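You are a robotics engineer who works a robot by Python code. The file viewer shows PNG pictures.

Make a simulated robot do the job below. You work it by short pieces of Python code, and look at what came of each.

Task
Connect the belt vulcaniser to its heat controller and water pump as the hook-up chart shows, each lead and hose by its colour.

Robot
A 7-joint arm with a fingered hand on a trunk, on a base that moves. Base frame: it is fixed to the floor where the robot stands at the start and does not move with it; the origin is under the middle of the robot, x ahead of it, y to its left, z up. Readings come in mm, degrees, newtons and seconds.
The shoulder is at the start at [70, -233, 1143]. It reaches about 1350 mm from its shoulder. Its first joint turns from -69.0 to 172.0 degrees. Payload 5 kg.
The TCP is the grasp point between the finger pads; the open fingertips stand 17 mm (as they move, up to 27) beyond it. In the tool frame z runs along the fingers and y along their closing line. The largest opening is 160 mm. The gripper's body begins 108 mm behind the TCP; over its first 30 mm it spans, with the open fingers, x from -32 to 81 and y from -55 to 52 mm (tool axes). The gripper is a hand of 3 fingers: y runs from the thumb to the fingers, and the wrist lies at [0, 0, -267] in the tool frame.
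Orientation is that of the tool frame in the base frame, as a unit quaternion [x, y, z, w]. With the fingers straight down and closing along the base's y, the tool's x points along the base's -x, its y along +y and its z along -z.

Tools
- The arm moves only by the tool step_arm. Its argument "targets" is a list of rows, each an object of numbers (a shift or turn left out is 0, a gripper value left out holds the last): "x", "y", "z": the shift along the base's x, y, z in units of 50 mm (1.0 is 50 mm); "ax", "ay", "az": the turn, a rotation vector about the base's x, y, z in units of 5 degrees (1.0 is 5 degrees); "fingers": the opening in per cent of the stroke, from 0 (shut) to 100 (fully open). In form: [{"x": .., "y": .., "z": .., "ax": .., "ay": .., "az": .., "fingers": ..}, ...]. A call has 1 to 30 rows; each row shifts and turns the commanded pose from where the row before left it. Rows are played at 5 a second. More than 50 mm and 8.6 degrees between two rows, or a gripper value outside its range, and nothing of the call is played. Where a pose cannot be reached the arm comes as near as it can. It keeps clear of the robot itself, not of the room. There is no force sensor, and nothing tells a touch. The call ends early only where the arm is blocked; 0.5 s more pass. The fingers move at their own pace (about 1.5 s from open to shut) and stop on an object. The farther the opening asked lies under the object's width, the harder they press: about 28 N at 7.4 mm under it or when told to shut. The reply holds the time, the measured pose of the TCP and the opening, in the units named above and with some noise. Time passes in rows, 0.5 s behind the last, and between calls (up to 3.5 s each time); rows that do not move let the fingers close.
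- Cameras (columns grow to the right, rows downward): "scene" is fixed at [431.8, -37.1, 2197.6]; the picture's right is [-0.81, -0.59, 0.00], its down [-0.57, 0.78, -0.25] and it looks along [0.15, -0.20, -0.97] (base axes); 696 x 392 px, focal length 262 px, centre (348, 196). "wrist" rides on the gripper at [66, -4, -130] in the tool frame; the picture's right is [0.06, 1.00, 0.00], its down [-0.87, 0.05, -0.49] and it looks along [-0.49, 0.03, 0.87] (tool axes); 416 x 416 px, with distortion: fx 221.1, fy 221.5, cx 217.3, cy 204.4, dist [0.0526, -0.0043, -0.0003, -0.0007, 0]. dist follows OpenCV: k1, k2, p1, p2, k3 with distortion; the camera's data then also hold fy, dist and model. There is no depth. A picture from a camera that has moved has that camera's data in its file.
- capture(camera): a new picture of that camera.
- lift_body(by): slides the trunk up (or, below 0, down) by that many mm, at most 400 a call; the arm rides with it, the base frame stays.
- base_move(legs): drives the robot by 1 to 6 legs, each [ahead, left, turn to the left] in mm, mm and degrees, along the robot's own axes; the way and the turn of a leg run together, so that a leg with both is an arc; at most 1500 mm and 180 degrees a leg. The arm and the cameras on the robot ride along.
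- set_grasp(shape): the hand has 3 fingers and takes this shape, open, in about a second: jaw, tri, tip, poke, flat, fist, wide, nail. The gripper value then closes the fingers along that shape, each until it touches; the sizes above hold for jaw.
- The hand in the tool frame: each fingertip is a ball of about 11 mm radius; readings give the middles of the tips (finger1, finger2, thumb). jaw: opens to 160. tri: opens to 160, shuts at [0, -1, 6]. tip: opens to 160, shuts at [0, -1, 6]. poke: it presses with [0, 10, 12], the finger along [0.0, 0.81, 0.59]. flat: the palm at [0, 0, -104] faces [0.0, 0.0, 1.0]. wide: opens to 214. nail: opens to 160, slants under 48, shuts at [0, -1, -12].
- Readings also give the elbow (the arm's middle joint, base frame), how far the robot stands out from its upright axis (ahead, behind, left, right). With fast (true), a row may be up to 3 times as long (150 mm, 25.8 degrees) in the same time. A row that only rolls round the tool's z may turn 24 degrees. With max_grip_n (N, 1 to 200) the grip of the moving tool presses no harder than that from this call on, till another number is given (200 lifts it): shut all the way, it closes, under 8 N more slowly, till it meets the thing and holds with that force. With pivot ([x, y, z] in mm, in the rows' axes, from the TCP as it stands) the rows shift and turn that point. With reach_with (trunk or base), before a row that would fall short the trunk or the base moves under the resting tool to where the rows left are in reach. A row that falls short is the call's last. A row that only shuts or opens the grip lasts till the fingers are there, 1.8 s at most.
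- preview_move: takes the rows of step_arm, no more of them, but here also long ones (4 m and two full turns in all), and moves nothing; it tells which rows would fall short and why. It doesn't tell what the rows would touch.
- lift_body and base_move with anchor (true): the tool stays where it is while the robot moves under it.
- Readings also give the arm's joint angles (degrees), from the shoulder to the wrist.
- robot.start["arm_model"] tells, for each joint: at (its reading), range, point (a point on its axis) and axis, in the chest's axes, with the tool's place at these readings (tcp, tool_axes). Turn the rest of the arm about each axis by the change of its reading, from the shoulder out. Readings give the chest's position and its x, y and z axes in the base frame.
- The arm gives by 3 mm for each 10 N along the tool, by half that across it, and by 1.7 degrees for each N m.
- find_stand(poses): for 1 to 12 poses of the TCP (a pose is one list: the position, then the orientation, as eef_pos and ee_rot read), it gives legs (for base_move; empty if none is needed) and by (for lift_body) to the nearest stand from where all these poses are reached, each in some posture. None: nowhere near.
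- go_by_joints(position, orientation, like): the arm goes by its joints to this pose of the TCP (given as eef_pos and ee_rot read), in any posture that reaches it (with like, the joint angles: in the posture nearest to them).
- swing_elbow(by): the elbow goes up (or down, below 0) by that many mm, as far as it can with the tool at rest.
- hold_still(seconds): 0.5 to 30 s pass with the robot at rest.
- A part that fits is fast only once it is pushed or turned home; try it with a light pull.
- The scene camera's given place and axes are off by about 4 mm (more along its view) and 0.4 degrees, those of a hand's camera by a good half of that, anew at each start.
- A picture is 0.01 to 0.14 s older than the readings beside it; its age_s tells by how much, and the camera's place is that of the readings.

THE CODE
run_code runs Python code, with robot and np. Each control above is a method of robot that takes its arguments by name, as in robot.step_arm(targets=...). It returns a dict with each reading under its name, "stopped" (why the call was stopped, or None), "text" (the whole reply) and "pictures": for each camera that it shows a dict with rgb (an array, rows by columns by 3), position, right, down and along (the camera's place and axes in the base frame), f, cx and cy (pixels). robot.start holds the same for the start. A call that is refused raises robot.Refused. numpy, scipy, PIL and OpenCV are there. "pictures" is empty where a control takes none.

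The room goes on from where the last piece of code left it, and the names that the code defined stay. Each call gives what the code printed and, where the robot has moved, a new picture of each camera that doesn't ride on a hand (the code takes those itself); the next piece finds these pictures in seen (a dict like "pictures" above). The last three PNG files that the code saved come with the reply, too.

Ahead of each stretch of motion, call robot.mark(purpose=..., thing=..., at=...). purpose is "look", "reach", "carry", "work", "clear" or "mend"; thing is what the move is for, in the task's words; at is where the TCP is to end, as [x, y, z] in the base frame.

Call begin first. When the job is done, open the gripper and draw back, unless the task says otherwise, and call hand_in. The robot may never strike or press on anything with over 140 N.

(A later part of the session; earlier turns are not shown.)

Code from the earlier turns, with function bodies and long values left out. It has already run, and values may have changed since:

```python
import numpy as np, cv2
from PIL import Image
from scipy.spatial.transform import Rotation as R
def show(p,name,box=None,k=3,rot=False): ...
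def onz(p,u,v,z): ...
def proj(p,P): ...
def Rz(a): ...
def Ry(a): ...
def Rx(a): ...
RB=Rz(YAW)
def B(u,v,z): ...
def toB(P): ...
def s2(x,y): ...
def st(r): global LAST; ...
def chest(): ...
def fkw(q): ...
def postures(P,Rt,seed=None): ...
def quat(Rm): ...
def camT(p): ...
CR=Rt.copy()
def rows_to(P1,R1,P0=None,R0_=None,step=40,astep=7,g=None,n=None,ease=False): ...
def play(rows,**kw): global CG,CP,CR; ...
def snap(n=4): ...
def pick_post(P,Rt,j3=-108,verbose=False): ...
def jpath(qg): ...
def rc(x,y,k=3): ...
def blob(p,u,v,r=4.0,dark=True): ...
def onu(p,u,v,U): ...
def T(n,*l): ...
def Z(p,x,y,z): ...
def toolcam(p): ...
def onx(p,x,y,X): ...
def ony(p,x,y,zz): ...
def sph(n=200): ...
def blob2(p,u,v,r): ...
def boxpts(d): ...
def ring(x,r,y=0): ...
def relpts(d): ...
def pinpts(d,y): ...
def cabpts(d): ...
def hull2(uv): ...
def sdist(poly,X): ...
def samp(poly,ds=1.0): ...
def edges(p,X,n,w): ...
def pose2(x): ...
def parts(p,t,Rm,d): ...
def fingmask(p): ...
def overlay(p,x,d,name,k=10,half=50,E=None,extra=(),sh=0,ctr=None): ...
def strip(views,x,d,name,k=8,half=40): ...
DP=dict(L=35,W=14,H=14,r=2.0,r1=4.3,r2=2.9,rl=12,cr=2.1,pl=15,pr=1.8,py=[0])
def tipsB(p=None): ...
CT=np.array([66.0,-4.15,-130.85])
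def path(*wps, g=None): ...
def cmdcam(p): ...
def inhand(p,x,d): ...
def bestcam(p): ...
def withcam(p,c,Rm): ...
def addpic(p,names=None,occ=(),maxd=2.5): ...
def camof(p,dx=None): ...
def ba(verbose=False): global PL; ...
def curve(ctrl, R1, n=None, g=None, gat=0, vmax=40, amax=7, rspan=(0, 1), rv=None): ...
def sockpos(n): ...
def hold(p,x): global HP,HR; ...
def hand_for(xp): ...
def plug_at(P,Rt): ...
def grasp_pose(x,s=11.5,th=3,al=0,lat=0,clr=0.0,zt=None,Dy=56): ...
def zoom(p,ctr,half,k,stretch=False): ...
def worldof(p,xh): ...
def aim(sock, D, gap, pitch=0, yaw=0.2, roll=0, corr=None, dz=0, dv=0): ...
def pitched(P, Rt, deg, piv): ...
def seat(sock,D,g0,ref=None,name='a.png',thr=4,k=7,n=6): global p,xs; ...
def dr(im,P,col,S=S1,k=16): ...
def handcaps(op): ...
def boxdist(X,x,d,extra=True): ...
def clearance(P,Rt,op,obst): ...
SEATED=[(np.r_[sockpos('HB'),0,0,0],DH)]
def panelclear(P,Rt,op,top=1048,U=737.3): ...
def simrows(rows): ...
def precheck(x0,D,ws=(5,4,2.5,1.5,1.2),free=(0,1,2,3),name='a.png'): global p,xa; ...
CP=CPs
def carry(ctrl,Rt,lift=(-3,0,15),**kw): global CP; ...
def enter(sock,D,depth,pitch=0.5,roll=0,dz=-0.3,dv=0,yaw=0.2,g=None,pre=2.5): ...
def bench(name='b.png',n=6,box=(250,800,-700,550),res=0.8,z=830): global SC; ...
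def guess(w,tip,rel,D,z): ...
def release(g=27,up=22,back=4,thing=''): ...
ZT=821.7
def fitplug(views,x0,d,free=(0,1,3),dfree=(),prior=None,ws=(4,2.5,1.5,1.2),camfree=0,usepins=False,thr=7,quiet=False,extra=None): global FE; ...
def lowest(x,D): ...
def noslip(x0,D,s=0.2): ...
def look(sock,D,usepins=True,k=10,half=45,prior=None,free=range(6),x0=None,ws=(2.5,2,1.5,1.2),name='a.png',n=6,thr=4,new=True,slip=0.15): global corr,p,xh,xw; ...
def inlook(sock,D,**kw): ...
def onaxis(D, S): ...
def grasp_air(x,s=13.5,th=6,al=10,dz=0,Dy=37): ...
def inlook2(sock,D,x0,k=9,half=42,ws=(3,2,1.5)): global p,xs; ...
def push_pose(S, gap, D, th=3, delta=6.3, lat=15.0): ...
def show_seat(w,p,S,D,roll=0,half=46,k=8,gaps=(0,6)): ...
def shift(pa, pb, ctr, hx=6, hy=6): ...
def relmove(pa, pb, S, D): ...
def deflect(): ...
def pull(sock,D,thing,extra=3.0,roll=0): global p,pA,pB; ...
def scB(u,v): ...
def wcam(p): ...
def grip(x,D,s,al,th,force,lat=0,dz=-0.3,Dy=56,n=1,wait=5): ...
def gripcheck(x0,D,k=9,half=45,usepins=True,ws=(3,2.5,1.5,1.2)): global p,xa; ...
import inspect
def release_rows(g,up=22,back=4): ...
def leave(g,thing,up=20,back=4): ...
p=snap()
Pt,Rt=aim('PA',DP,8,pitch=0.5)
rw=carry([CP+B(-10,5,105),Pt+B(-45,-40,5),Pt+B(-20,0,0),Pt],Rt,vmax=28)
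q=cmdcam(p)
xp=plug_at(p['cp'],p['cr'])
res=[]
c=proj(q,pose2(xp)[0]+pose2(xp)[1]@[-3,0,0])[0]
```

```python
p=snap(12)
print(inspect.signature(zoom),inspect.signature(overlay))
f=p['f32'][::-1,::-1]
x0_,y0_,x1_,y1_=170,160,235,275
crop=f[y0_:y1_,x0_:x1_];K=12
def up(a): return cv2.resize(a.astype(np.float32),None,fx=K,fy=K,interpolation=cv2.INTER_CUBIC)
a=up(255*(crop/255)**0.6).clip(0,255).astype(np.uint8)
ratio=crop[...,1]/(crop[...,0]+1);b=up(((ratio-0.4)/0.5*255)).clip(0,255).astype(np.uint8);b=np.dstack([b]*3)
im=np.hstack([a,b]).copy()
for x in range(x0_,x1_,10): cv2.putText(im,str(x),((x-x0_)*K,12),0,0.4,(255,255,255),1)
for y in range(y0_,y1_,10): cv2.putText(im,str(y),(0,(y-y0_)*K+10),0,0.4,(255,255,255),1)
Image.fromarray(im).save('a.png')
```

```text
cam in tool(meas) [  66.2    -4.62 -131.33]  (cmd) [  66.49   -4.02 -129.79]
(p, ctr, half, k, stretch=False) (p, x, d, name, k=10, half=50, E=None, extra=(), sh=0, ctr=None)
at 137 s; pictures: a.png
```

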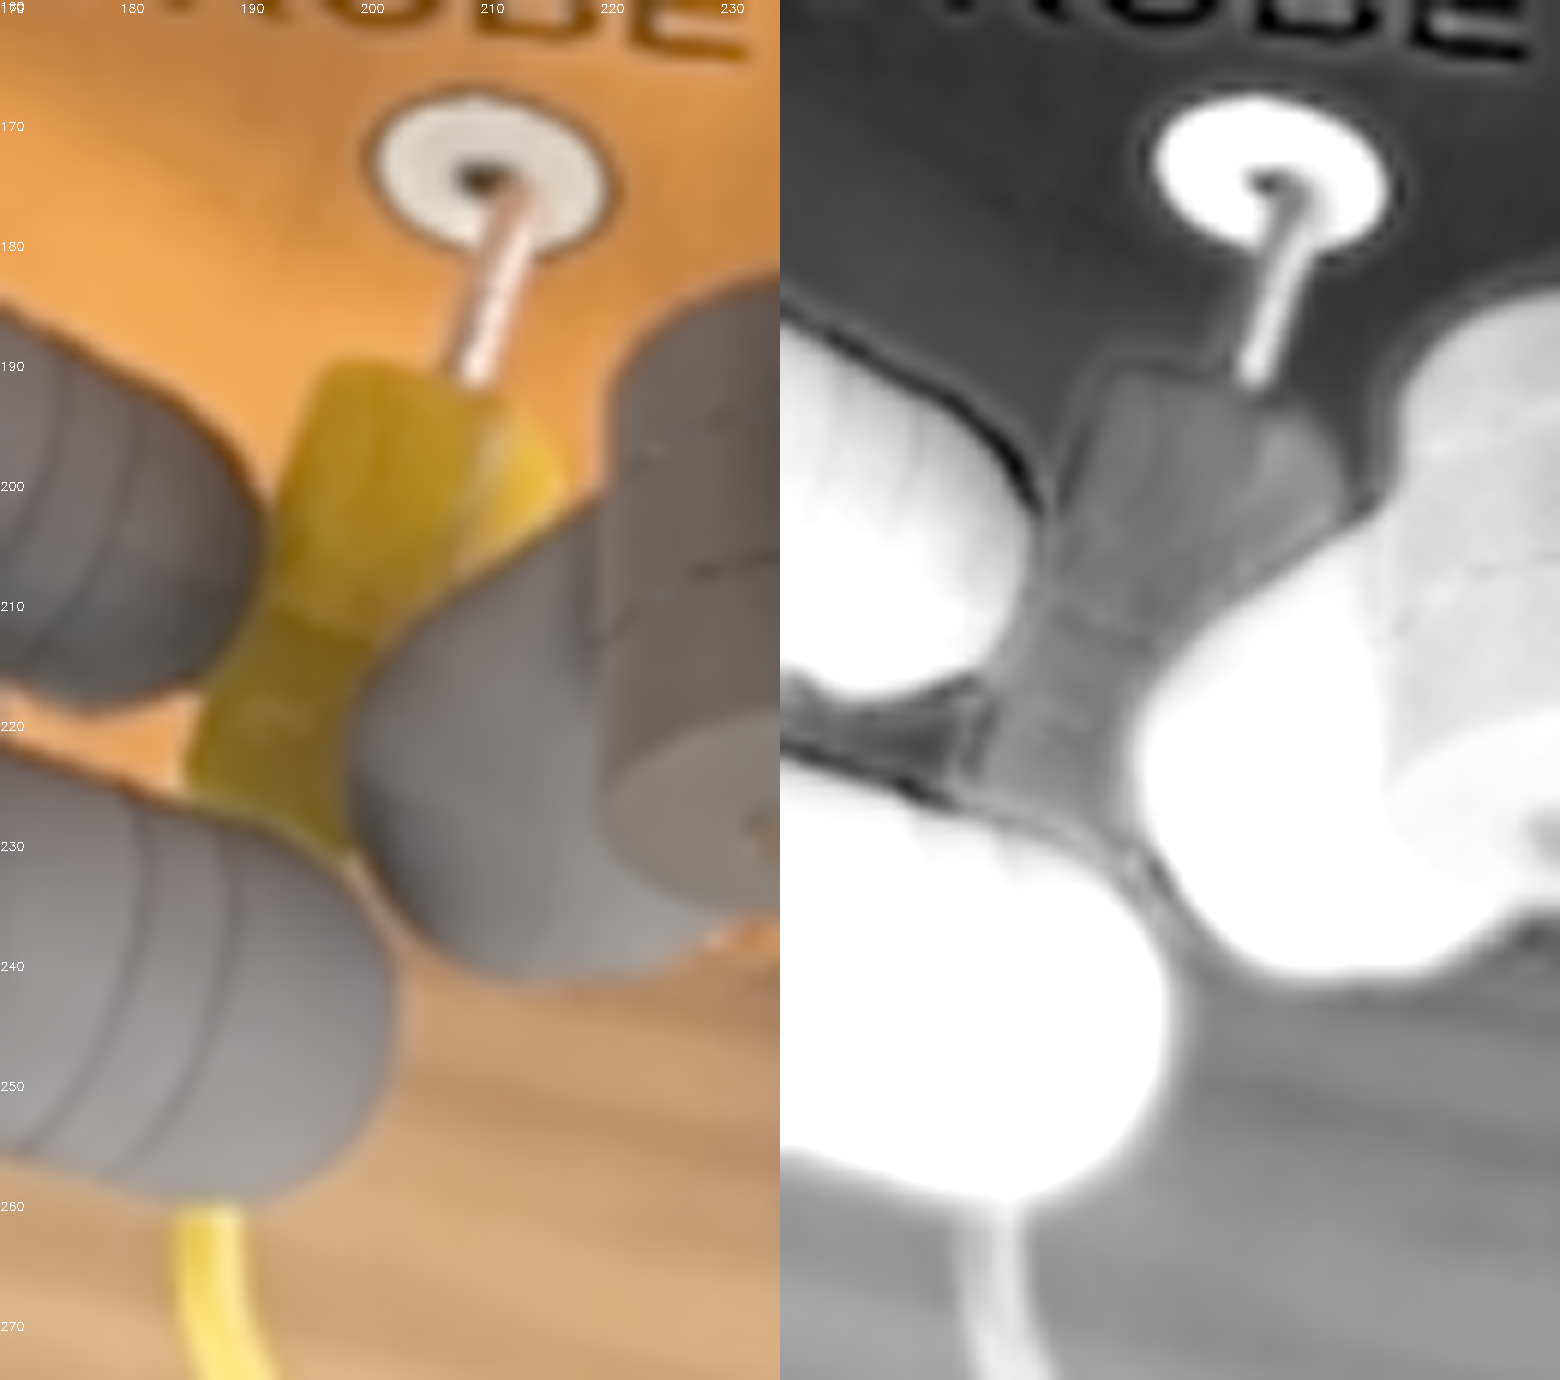

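```python
from scipy.optimize import least_squares
def dpx(X,Y,x0=170,y0=160,K=12): return np.array([415-(x0+(X+0.5)/K-0.5),415-(y0+(Y+0.5)/K-0.5)])
q=cmdcam(p)
def sd_poly(poly,pt): return cv2.pointPolygonTest(np.ascontiguousarray(poly,dtype=np.float32).reshape(-1,1,2),(float(pt[0]),float(pt[1])),True)
def sdp(poly,pt):
    a=np.asarray(poly,float);b=np.roll(a,-1,0);ab=b-a;L=(ab**2).sum(1)+1e-12;t=np.clip(((pt-a)*ab).sum(1)/L,0,1);d=np.linalg.norm(a+t[:,None]*ab-pt,axis=1).min()
    return d if sd_poly(poly,pt)>0 else -d
body=[dpx(*a) for a in [(318,382),(300,438),(281,498),(205,700),(188,755),(335,361),(380,359),(420,369),(510,403),(541,435),(562,470),(345,855)]]
pin=[dpx(*a) for a in [(449,358),(470,280),(495,200),(494,372),(520,280),(541,205),(520,174)]]
tipsW=np.array(p['r']['fingertips'])@p['cr'].T+p['cp']+ (q['position']-(p['cp']+p['cr']@CT))*0
def plugdist(X,x,D):
    t,Rm=pose2(x);l=(X-t)@Rm;d=np.abs(l-[-D['L']/2,0,0])-(np.array([D['L'],D['W'],D['H']])/2-D['r'])
    db=np.linalg.norm(np.maximum(d,0))+min(d.max(),0)-D['r']
    s=np.clip(-D['L']-l[0],0,D['rl']);dr=np.hypot(np.hypot(l[1],l[2]),l[0]+D['L']+s)-(D['r1']+(D['r2']-D['r1'])*s/D['rl'])
    return db,dr
def manfit(q,x0,D,body,pin,tips,pen=(3,2.3,1.8),wt=0.5,more=None):
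    def f(x):
        t,Rm=pose2(x);pa=parts(q,t,Rm,D)
        e=[sdp(pa['body'],b)/0.3 for b in body]+[sdp(pa['pins'][0],b)/0.25 for b in pin]
        for X,rr,pe,ww in zip(tips,(10.5,10.5,11.7),pen,(0.2,1,1)): e.append((min(plugdist(X,x,D))-(rr-pe))/wt*ww)
        if more: e+=list(more(x))
        return np.array(e)
    s=least_squares(f,x0,loss='soft_l1',diff_step=None,x_scale=[1,1,1,3,3,3],jac=lambda x:np.stack([(f(x+h)-f(x-h))/0.1 for h in np.eye(6)*0.05],1))
    return s.x,s.cost,s.fun,np.sqrt(np.diag(np.linalg.pinv(s.jac.T@s.jac)))
out=[]
for x0 in ([713.5,324.5,947,-10,20,-15],[713,324,950,-10,30,-25],[714.7,325,944,-8,8,-12]):
    x,c,fu,sd=manfit(q,np.array(x0,float),DP,body,pin,tipsW);out.append(x);print(x,round(c,1),sd,fu.round(1))
    t,Rm=pose2(x);print(((tipsW-t)@Rm).round(1).tolist())
c=proj(q,pose2(xp)[0]+pose2(xp)[1]@[-6,0,0])[0]
Image.fromarray(np.hstack([overlay(q,a,DP,None,7,48,None,ctr=c) for a in out])).save('a.png')
```

```text
[717.38 325.47 943.34 -11.71  23.54  -2.54] 14.0 [0.45 0.14 0.77 0.73 2.1  2.69] [-0.4  0.1  0.6 -0.5  0.1  0.6 -0.  -0.5  1.2  1.7  0.1  1.2  3.5  1.5 -0.1 -0.5  1.4  0.6 -4.5  3.6  0.8  0.1]
[[-38.5, -4.5, 19.5], [-16.5, 14.7, 8.8], [-20.9, -15.7, 10.0]]
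[717.38 325.47 943.34 -11.71  23.54  -2.54] 14.0 [0.45 0.14 0.77 0.73 2.1  2.69] [-0.4  0.1  0.6 -0.5  0.1  0.6 -0.  -0.5  1.2  1.7  0.1  1.2  3.5  1.5 -0.1 -0.5  1.4  0.6 -4.5  3.6  0.8  0.1]
[[-38.5, -4.5, 19.5], [-16.5, 14.7, 8.8], [-20.9, -15.7, 10.0]]
[717.38 325.47 943.34 -11.71  23.54  -2.54] 14.0 [0.45 0.14 0.77 0.73 2.1  2.69] [-0.4  0.1  0.6 -0.5  0.1  0.6 -0.  -0.5  1.2  1.7  0.1  1.2  3.5  1.5 -0.1 -0.5  1.4  0.6 -4.5  3.6  0.8  0.1]
[[-38.5, -4.5, 19.5], [-16.5, 14.7, 8.8], [-20.9, -15.7, 10.0]]
at 137 s; pictures: none, as the robot has not moved
```

```python
cc=proj(q,pose2(xp)[0]+pose2(xp)[1]@[-6,0,0])[0]
qq=dict(q);qq['f32']=255*(q['f32']/255)**0.6;qq['rgb']=qq['f32'].clip(0,255).astype(np.uint8)
x2,c2,fu,sd=manfit(q,out[0],DP,body,pin,tipsW,wt=3);print(x2,c2,sd,fu.round(1));t,Rm=pose2(x2);print(((tipsW-t)@Rm).round(1).tolist())
Image.fromarray(np.hstack([overlay(qq,a,DP,None,9,48,None,ctr=cc) for a in (out[0],x2)])).save('d.png')
```

```text
[718.08 325.63 942.37 -12.03  24.29  -2.56] 10.5347998942503 [0.87 0.21 1.17 0.96 2.79 2.76] [-0.6 -0.1  0.5 -0.6  0.1  0.5 -0.1 -0.7  0.9  1.5 -0.1  0.4  3.5  1.4 -0.2 -0.6  1.3  0.6 -4.6  0.7  0.2  0.4]
[[-38.4, -5.1, 21.1], [-16.7, 14.2, 10.2], [-20.9, -16.2, 11.4]]
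at 137 s; pictures: d.png
```

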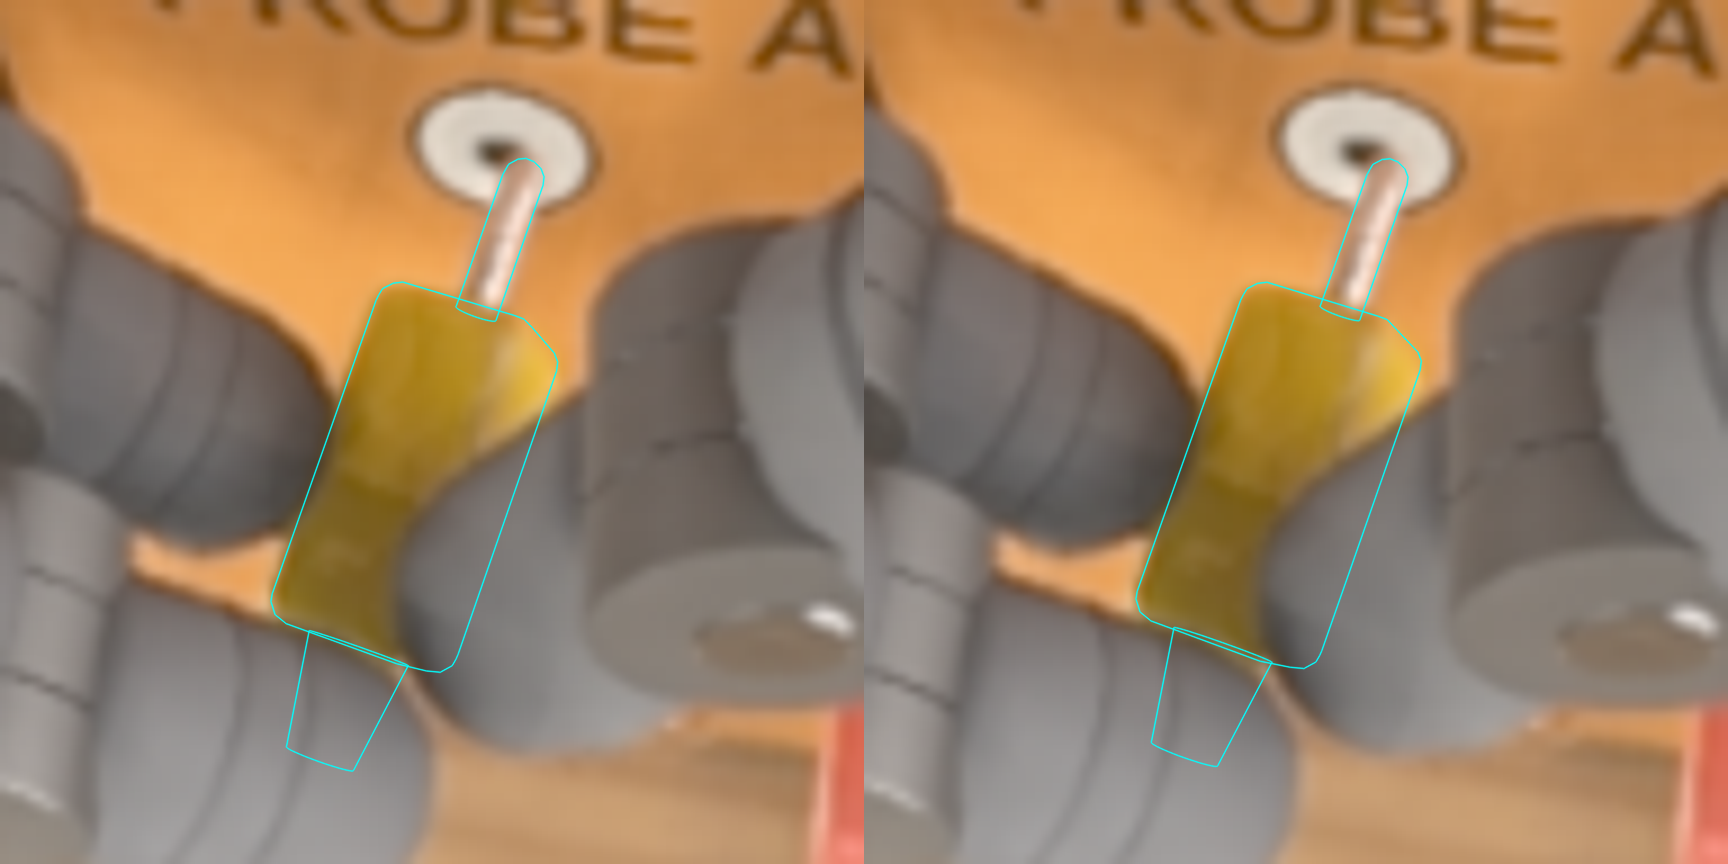

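```python
xh=out[0];hold(p,xh)
Rt=Rz(14)@CR if False else R.from_euler('z',14,degrees=True).as_matrix()@CR
Pt=B(645,350,839.0)
print(plug_at(Pt,Rt),clearance(Pt,Rt,24,SEATED))
robot.mark(purpose='mend',thing='yellow lead plug tipped in the grip',at=Pt.tolist())
r=play(curve([CP+B(-40,10,-10),Pt+B(0,0,40),Pt],Rt,vmax=22)+[dict(fingers=15),{},{}])
p=snap();show(p,'a.png',rot=True)
```

```text
[672.25 355.2  832.88   2.29  23.54  -2.54] [75.5, 244.8, 324.8, 19.7]
t 140.8 stopped None B [645.54 351.55 840.5 ] w 24.2 q [73.6, 11.2, -103.0, 69.1, -65.8, -7.3, 46.2] elbB [ 500.  -42. 1360.]
   err B [0.54 1.55 1.5 ] rot [-0.07 -0.25  0.12] chest [-79.0, 186.5, 1524.3]
   cam in tool(meas) [  64.72   -2.86 -130.56]  (cmd) [  64.08   -1.33 -131.73]
at 141 s; pictures: scene, a.png
```

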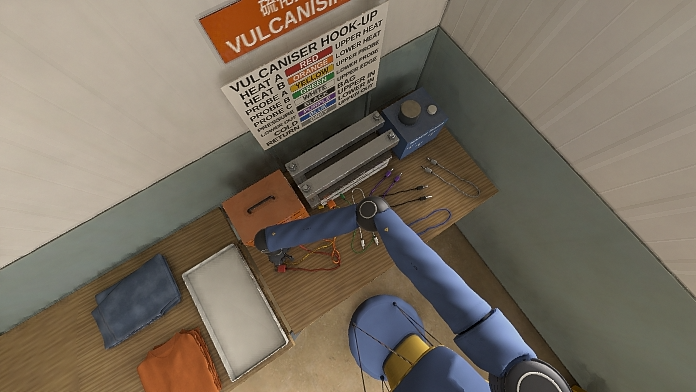

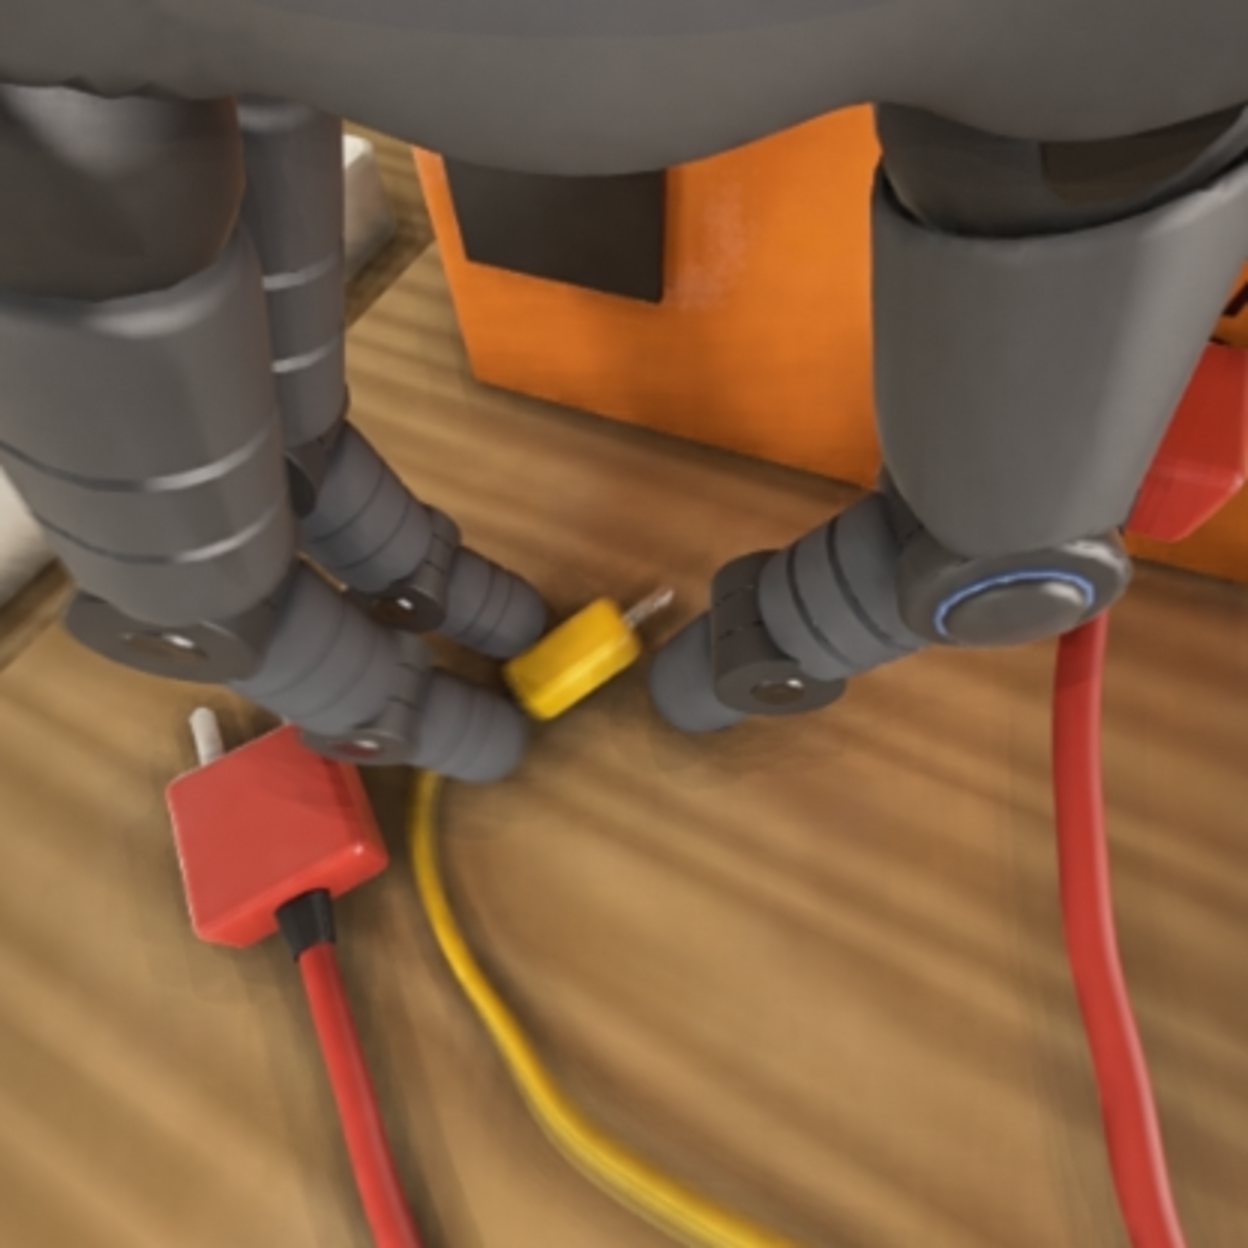

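```python
w=wcam(p)
a_=toB(onz(w,*rc(673,592),828.6));b_=toB(onz(w,*rc(520,690),828.6));v_=(a_-b_)[:2];v_/=np.linalg.norm(v_)
g1=np.array([*(a_[:2]-13.6*v_),828.6,np.degrees(np.arctan2(v_[1],v_[0])),0,0]);print(g1)
xy1,d=fitplug([w],g1,DP,free=range(6),ws=(4,2.5,1.5,1.2),usepins=True,extra=lambda x:np.array([(lowest(x,DP)-ZT)/0.5]));overlay(w,xy1,DP,'a.png',8,45,FE[0][0])
Pg,Rg=grasp_pose(xy1,s=3.8,al=4,th=1,clr=-1.8,Dy=33);print(toB(Pg),clearance(Pg,Rg,24,SEATED),panelclear(Pg,Rg,24))
```

```text
[666.49 352.98 828.6  -29.58   0.     0.  ]
fit [661.42 351.98 834.72 -32.5   11.76   3.67] {} rms 0.16 n 159 sd [0.47 0.32 1.02 0.92 1.88 1.64]
[646.07 361.13 836.98] [116.2, 273.2, 351.8, 64.9] (38.6, 43.4)
at 141 s; pictures: a.png
```

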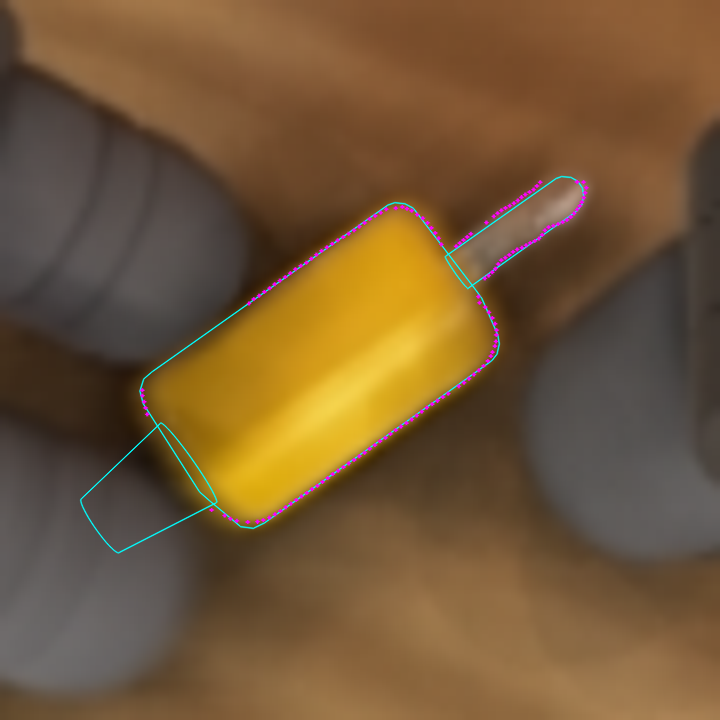

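```python
Rt=R.from_euler('z',-22,degrees=True).as_matrix()@CR
robot.mark(purpose='mend',thing='yellow lead plug, new grip',at=Pg.tolist())
r=play(curve([CP+B(0,0,18),CP+B(1,6,26)],Rt,rspan=(0.3,1)))
p=snap();show(p,'a.png',rot=True)
```

```text
t 143.0 stopped None B [647.06 358.22 866.5 ] w 23.5 q [72.9, 12.2, -98.5, 71.4, -68.9, -11.2, 68.5] elbB [ 499.  -51. 1357.]
   err B [1.06 2.22 1.5 ] rot [0.22 0.16 0.01] chest [-79.2, 184.9, 1523.9]
   cam in tool(meas) [  66.55   -5.34 -128.  ]  (cmd) [  65.11   -3.49 -129.49]
at 143 s; pictures: scene, a.png
```

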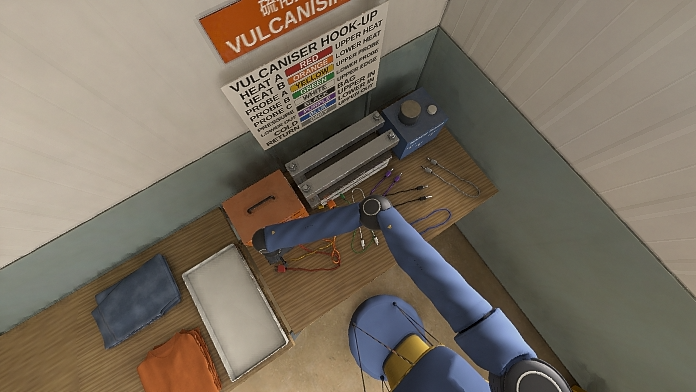

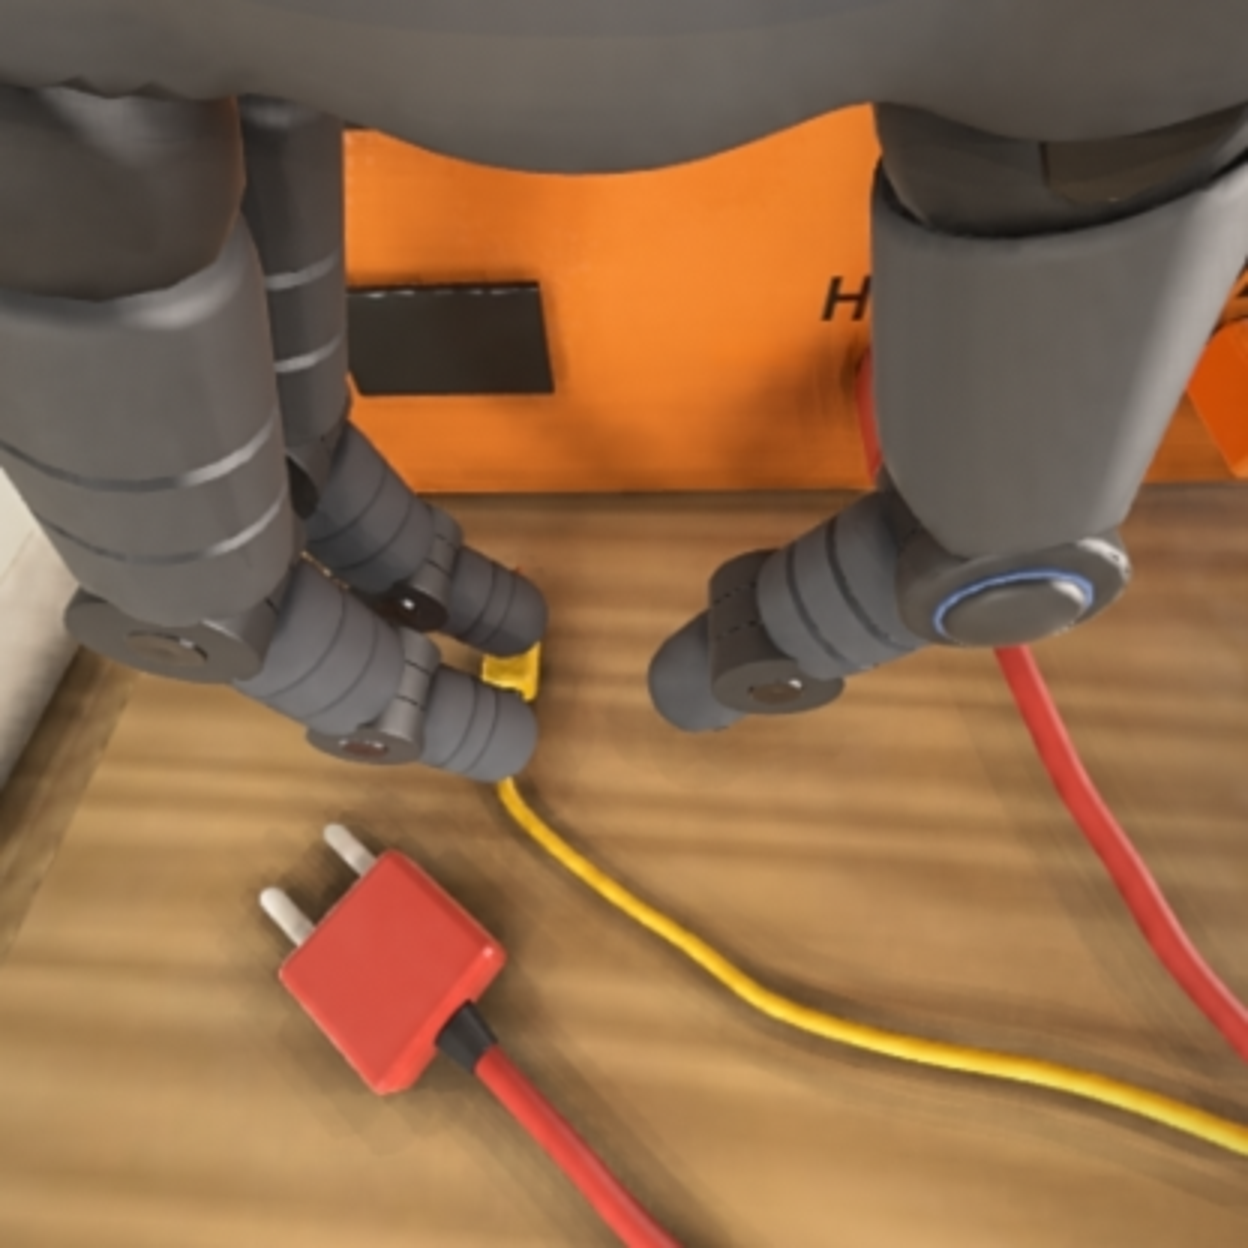

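```python
w=wcam(p)
a_=toB(onz(w,*rc(510,680),835));b_=toB(onz(w,*rc(516,568),828.6));print(a_,b_)
g1=np.array([a_[0]+28,a_[1]+1,828.6,3,0,0])
Pg,Rg=grasp_pose(g1,s=3.8,al=4,th=1,clr=-1.8,Dy=33)
r=play(curve([Pg+B(0,0,26),Pg+B(0,0,17)],Rg,vmax=16))
p=snap();w=wcam(p)
xy1,d=fitplug([w],g1,DP,free=(0,1,3),ws=(6,4,2.5,1.5,1.2),usepins=True);overlay(w,xy1,DP,'a.png',7,60,FE[0][0])
```

```text
[657.64 383.2  835.  ] [699.35 387.82 828.6 ]
t 144.1 stopped None B [667.99 384.25 853.3 ] w 23.5 q [73.9, 5.4, -101.5, 61.5, -70.4, -9.2, 60.0] elbB [ 497.   17. 1364.]
   err B [ 0.16  1.51 -0.68] rot [-0.14 -0.08  0.02] chest [-78.5, 186.5, 1524.7]
   cam in tool(meas) [  66.76   -3.97 -129.85]  (cmd) [  66.59   -2.18 -129.09]
fit [684.9  386.14 828.6    2.65   0.     0.  ] {} rms 0.19 n 167 sd [0.12 0.08 0.26]
at 144 s; pictures: scene, a.png
```

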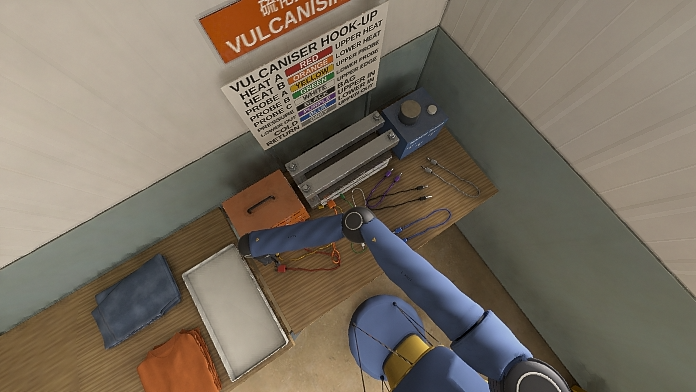

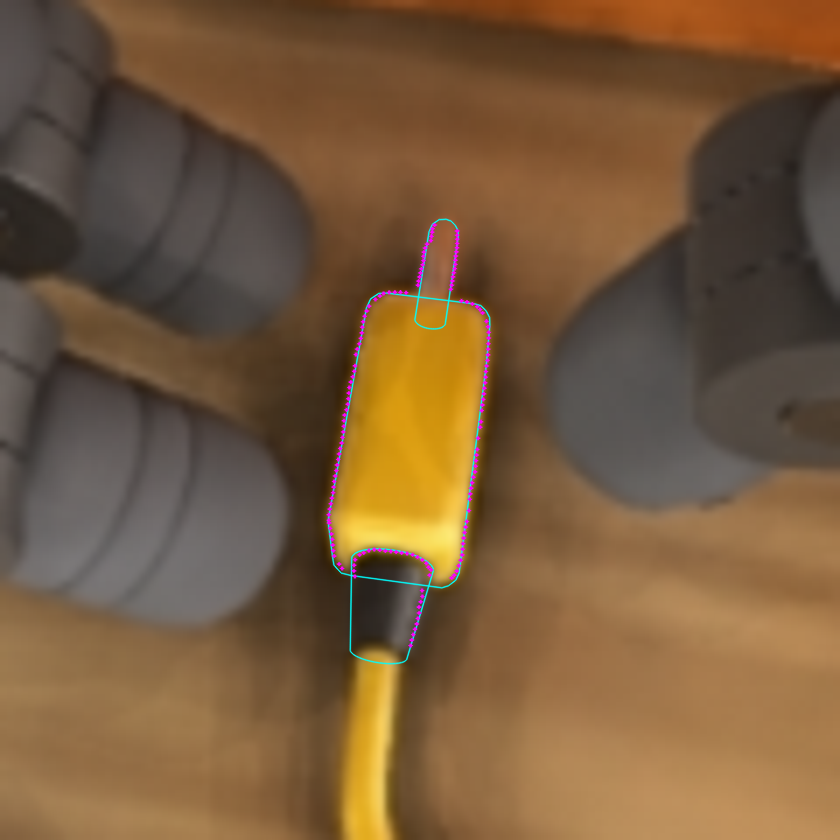

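```python
xa=xy1-np.r_[toB(w['position']-cmdcam(p)['position'])*[1,1,0],0,0,0];print(xa)
Pg,Rg=grasp_pose(xa,s=3.8,al=4,th=1,clr=-2.0,Dy=33)
r=play(curve([Pg+B(0,0,8),Pg],Rg,vmax=10))
precheck(xa,DP)
```

```text
[684.87 384.48 828.6    2.65   0.     0.  ]
t 144.9 stopped None B [667.21 384.6  839.1 ] w 23.4 q [72.9, 4.7, -101.8, 59.7, -69.7, -9.1, 59.4] elbB [ 488.   20. 1351.]
   err B [0.17 1.47 2.32] rot [-0.02  0.42 -0.1 ] chest [-78.7, 186.4, 1524.8]
   cam in tool(meas) [  68.03   -3.68 -129.9 ]  (cmd) [  66.72   -2.18 -132.7 ]
fit [684.84 383.8  828.19   2.45   0.     0.  ] {} rms 0.2 n 145 sd [0.33 0.1  0.61 0.27]
   tips in plug frame [[-33.7, 21.2, 1.8], [-4.3, 24.1, 3.7], [-16.1, -24.1, 3.4]]
at 145 s; pictures: scene, a.png
```

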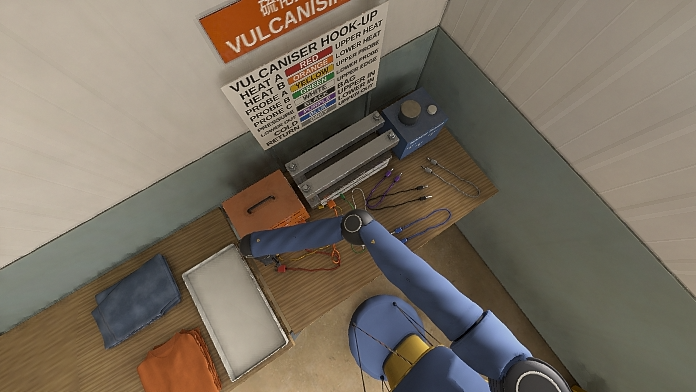

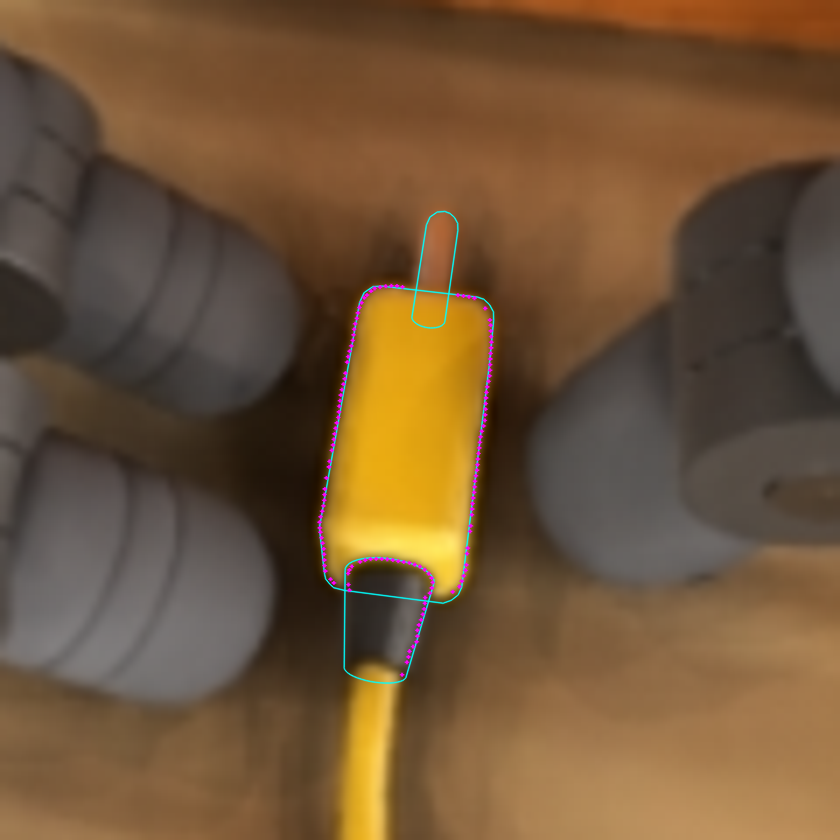

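```python
grip(xa,DP,s=3.3,al=4,th=1,force=9,dz=-0.3,Dy=33,wait=4)
gripcheck(xa,DP)
```

```text
adjust [ 0.47 -0.59 -0.3 ] 0.2
t 146.5 stopped None B [667.37 383.91 838.1 ] w 11.0 q [72.9, 4.7, -101.8, 59.5, -69.7, -9.1, 59.2] elbB [ 490.   22. 1350.]
   err B [-0.15  1.37  1.62] rot [-0.02  0.42  0.1 ] chest [-78.9, 186.3, 1524.6]
[[14.8, 15.0, 6.6], [-15.1, 14.4, 5.9], [0.2, -15.8, 4.7]]
   cam in tool(meas) [  66.12   -3.5  -129.78]  (cmd) [  65.14   -2.3  -131.87]
fit [686.4  381.84 827.8   -3.8    1.63  -2.93] {} rms 0.15 n 116 sd [0.2  0.1  0.46 0.28 0.9  1.17]
   tips in plug frame [[-35.9, 11.4, 3.4], [-6.4, 16.1, 4.0], [-16.1, -16.3, 3.6]]
at 147 s; pictures: scene, a.png
```

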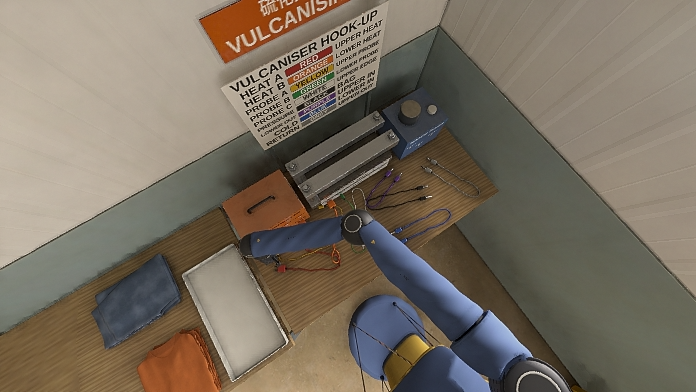

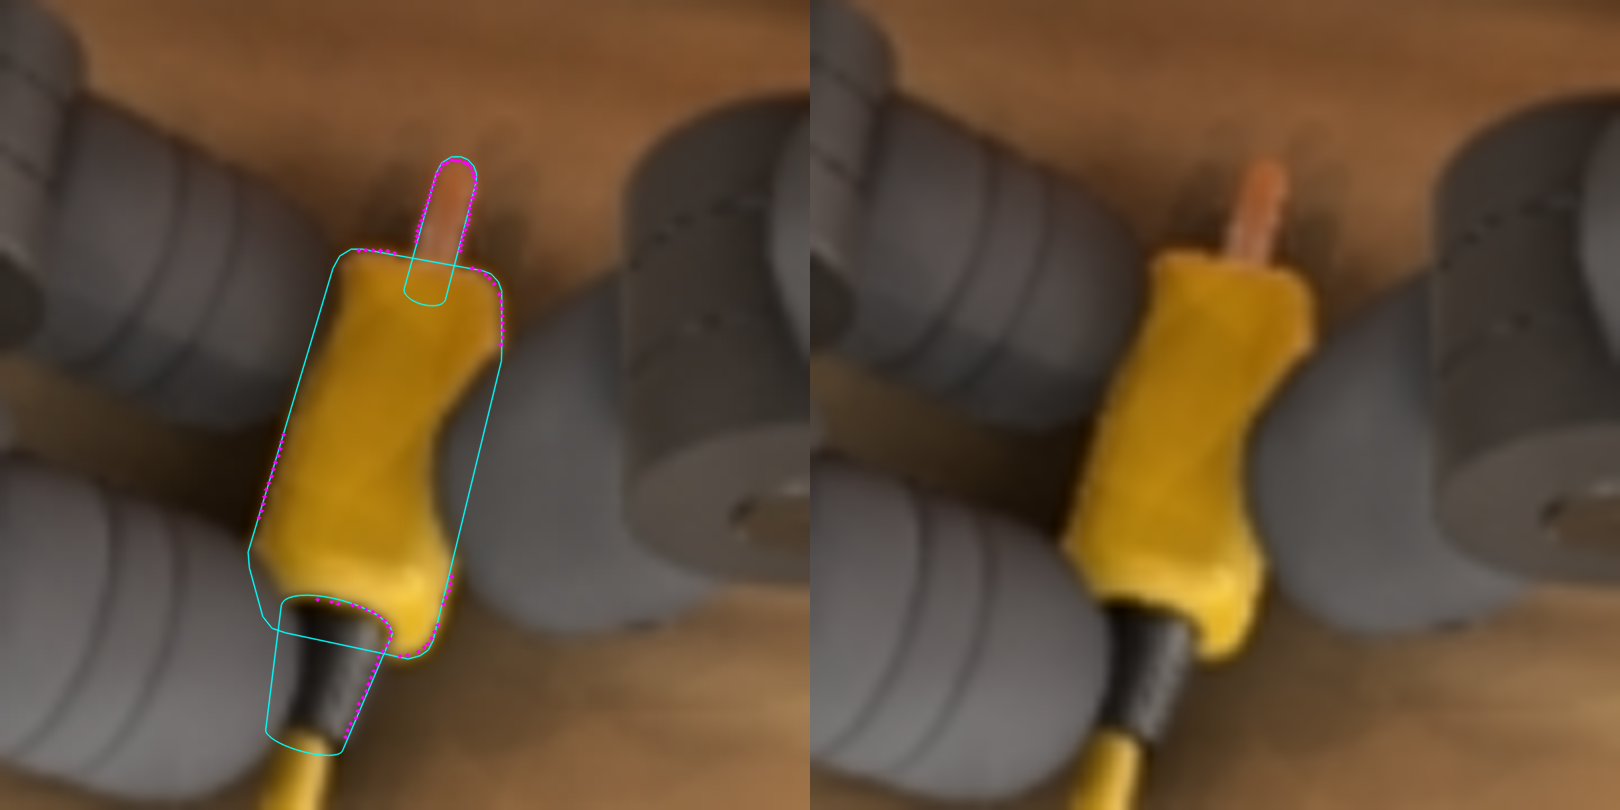

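```python
Pt,Rt=aim('PA',DP,8,pitch=0.0)
print(toB(Pt),clearance(Pt,Rt,10,SEATED),panelclear(Pt+B(15,0,0),Rt,10))
rw=carry([CP+B(-4,-20,90),Pt+B(-22,0,0),Pt],Rt,vmax=26,lift=(0,0,14))
robot.mark(purpose='carry',thing='yellow lead plug to PROBE A',at=Pt.tolist())
r=play(rw);print(r['fingertips'])
look('PA',DP)
```

```text
[696.15 327.79 948.91] [107.8, 244.8, 319.7, 55.8] (-0.9, 99)
t 149.1 stopped None B [694.62 329.33 948.3 ] w 8.5 q [79.3, 13.5, -98.0, 69.9, -74.0, -4.4, 56.5] elbB [ 514.  -60. 1415.]
   err B [-1.53  1.54 -0.61] rot [ 0.13  0.36 -0.11] chest [-78.4, 186.7, 1523.0]
[[14.8, 16.2, 6.0], [-15.0, 14.9, 5.4], [-0.1, -15.6, 4.8]]
   cam in tool(meas) [  65.04   -4.47 -129.3 ]  (cmd) [  65.54   -3.02 -128.95]
fit [714.89 329.3  937.86  -0.02   0.26   1.46] {} rms 0.17 n 122 sd [0.2  0.13 0.42 0.33 1.17 1.37]
   tips in plug frame [[-36.3, 12.2, 5.8], [-6.7, 16.3, 6.1], [-15.8, -16.4, 5.9]]
   moved in hand [ 0.11  0.42 -1.88 -0.22  0.26  1.46] tip [ 0.11  0.37 -1.82]
plane [737.77  -4.63] chi 0.36
   holes seen ['PA'] [ 0.21  0.51  0.1   0.06 -0.04  0.05]
   world plug [714.3  331.31 936.78  -0.09  -0.08   1.62] tip-sock [-8.35  2.48 -3.01] face-sock [-21.95   2.5   -2.99]
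at 149 s; pictures: scene, a.png
```

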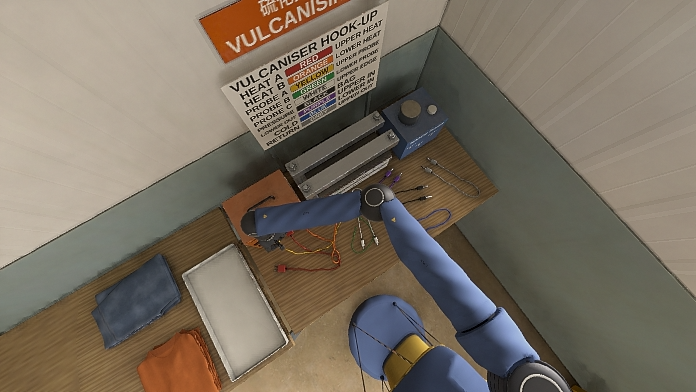

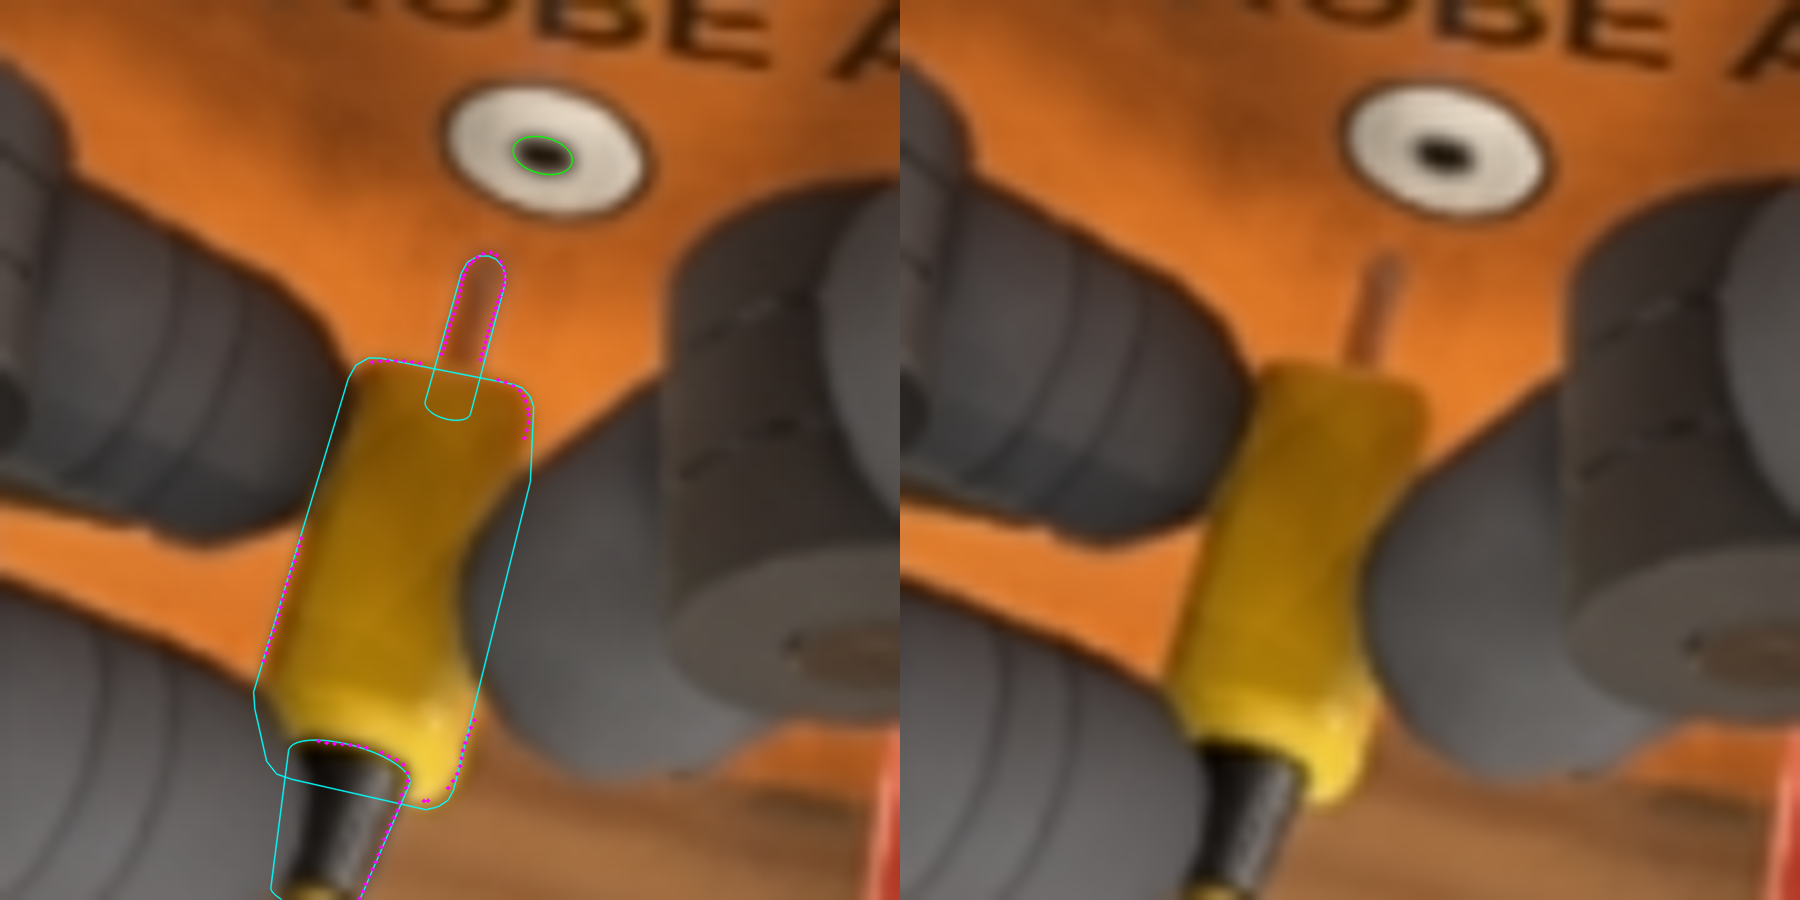

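```python
robot.mark(purpose='work',thing='yellow lead plug into PROBE A',at=(CP+B(15,0,0)).tolist())
enter('PA',DP,7,pitch=0.3,dz=0.0,roll=1)
inlook2('PA',DP,[*(sockpos('PA')+[-7,0,0]),0.2,0.3,1]);print(deflect())
```

```text
t 150.8 stopped None B [708.97 326.76 951.7 ] w 9.7 q [79.7, 13.1, -98.2, 67.9, -74.1, -3.9, 54.6] elbB [ 520.  -55. 1422.]
   err B [-2.53  1.5  -0.12] rot [0.32 0.08 0.14] chest [-78.9, 185.4, 1523.3]
[[14.7, 15.8, 7.0], [-15.0, 14.9, 5.4], [-0.2, -14.8, 4.0]]
   cam in tool(meas) [  66.38   -4.48 -129.84]  (cmd) [  68.53   -3.46 -129.62]
fit [729.27 328.62 939.36   0.98   3.4    1.96] {} rms 0.15 n 82 sd [0.4  0.2  0.35 0.54 1.76 1.51]
   holes [] face-sock [-6.98 -0.19 -0.41]
   tips [[-37.2, 11.9, 8.4], [-7.7, 16.0, 8.1], [-17.2, -15.8, 8.6]]
-2.0016134362667177
at 151 s; pictures: scene, a.png
```

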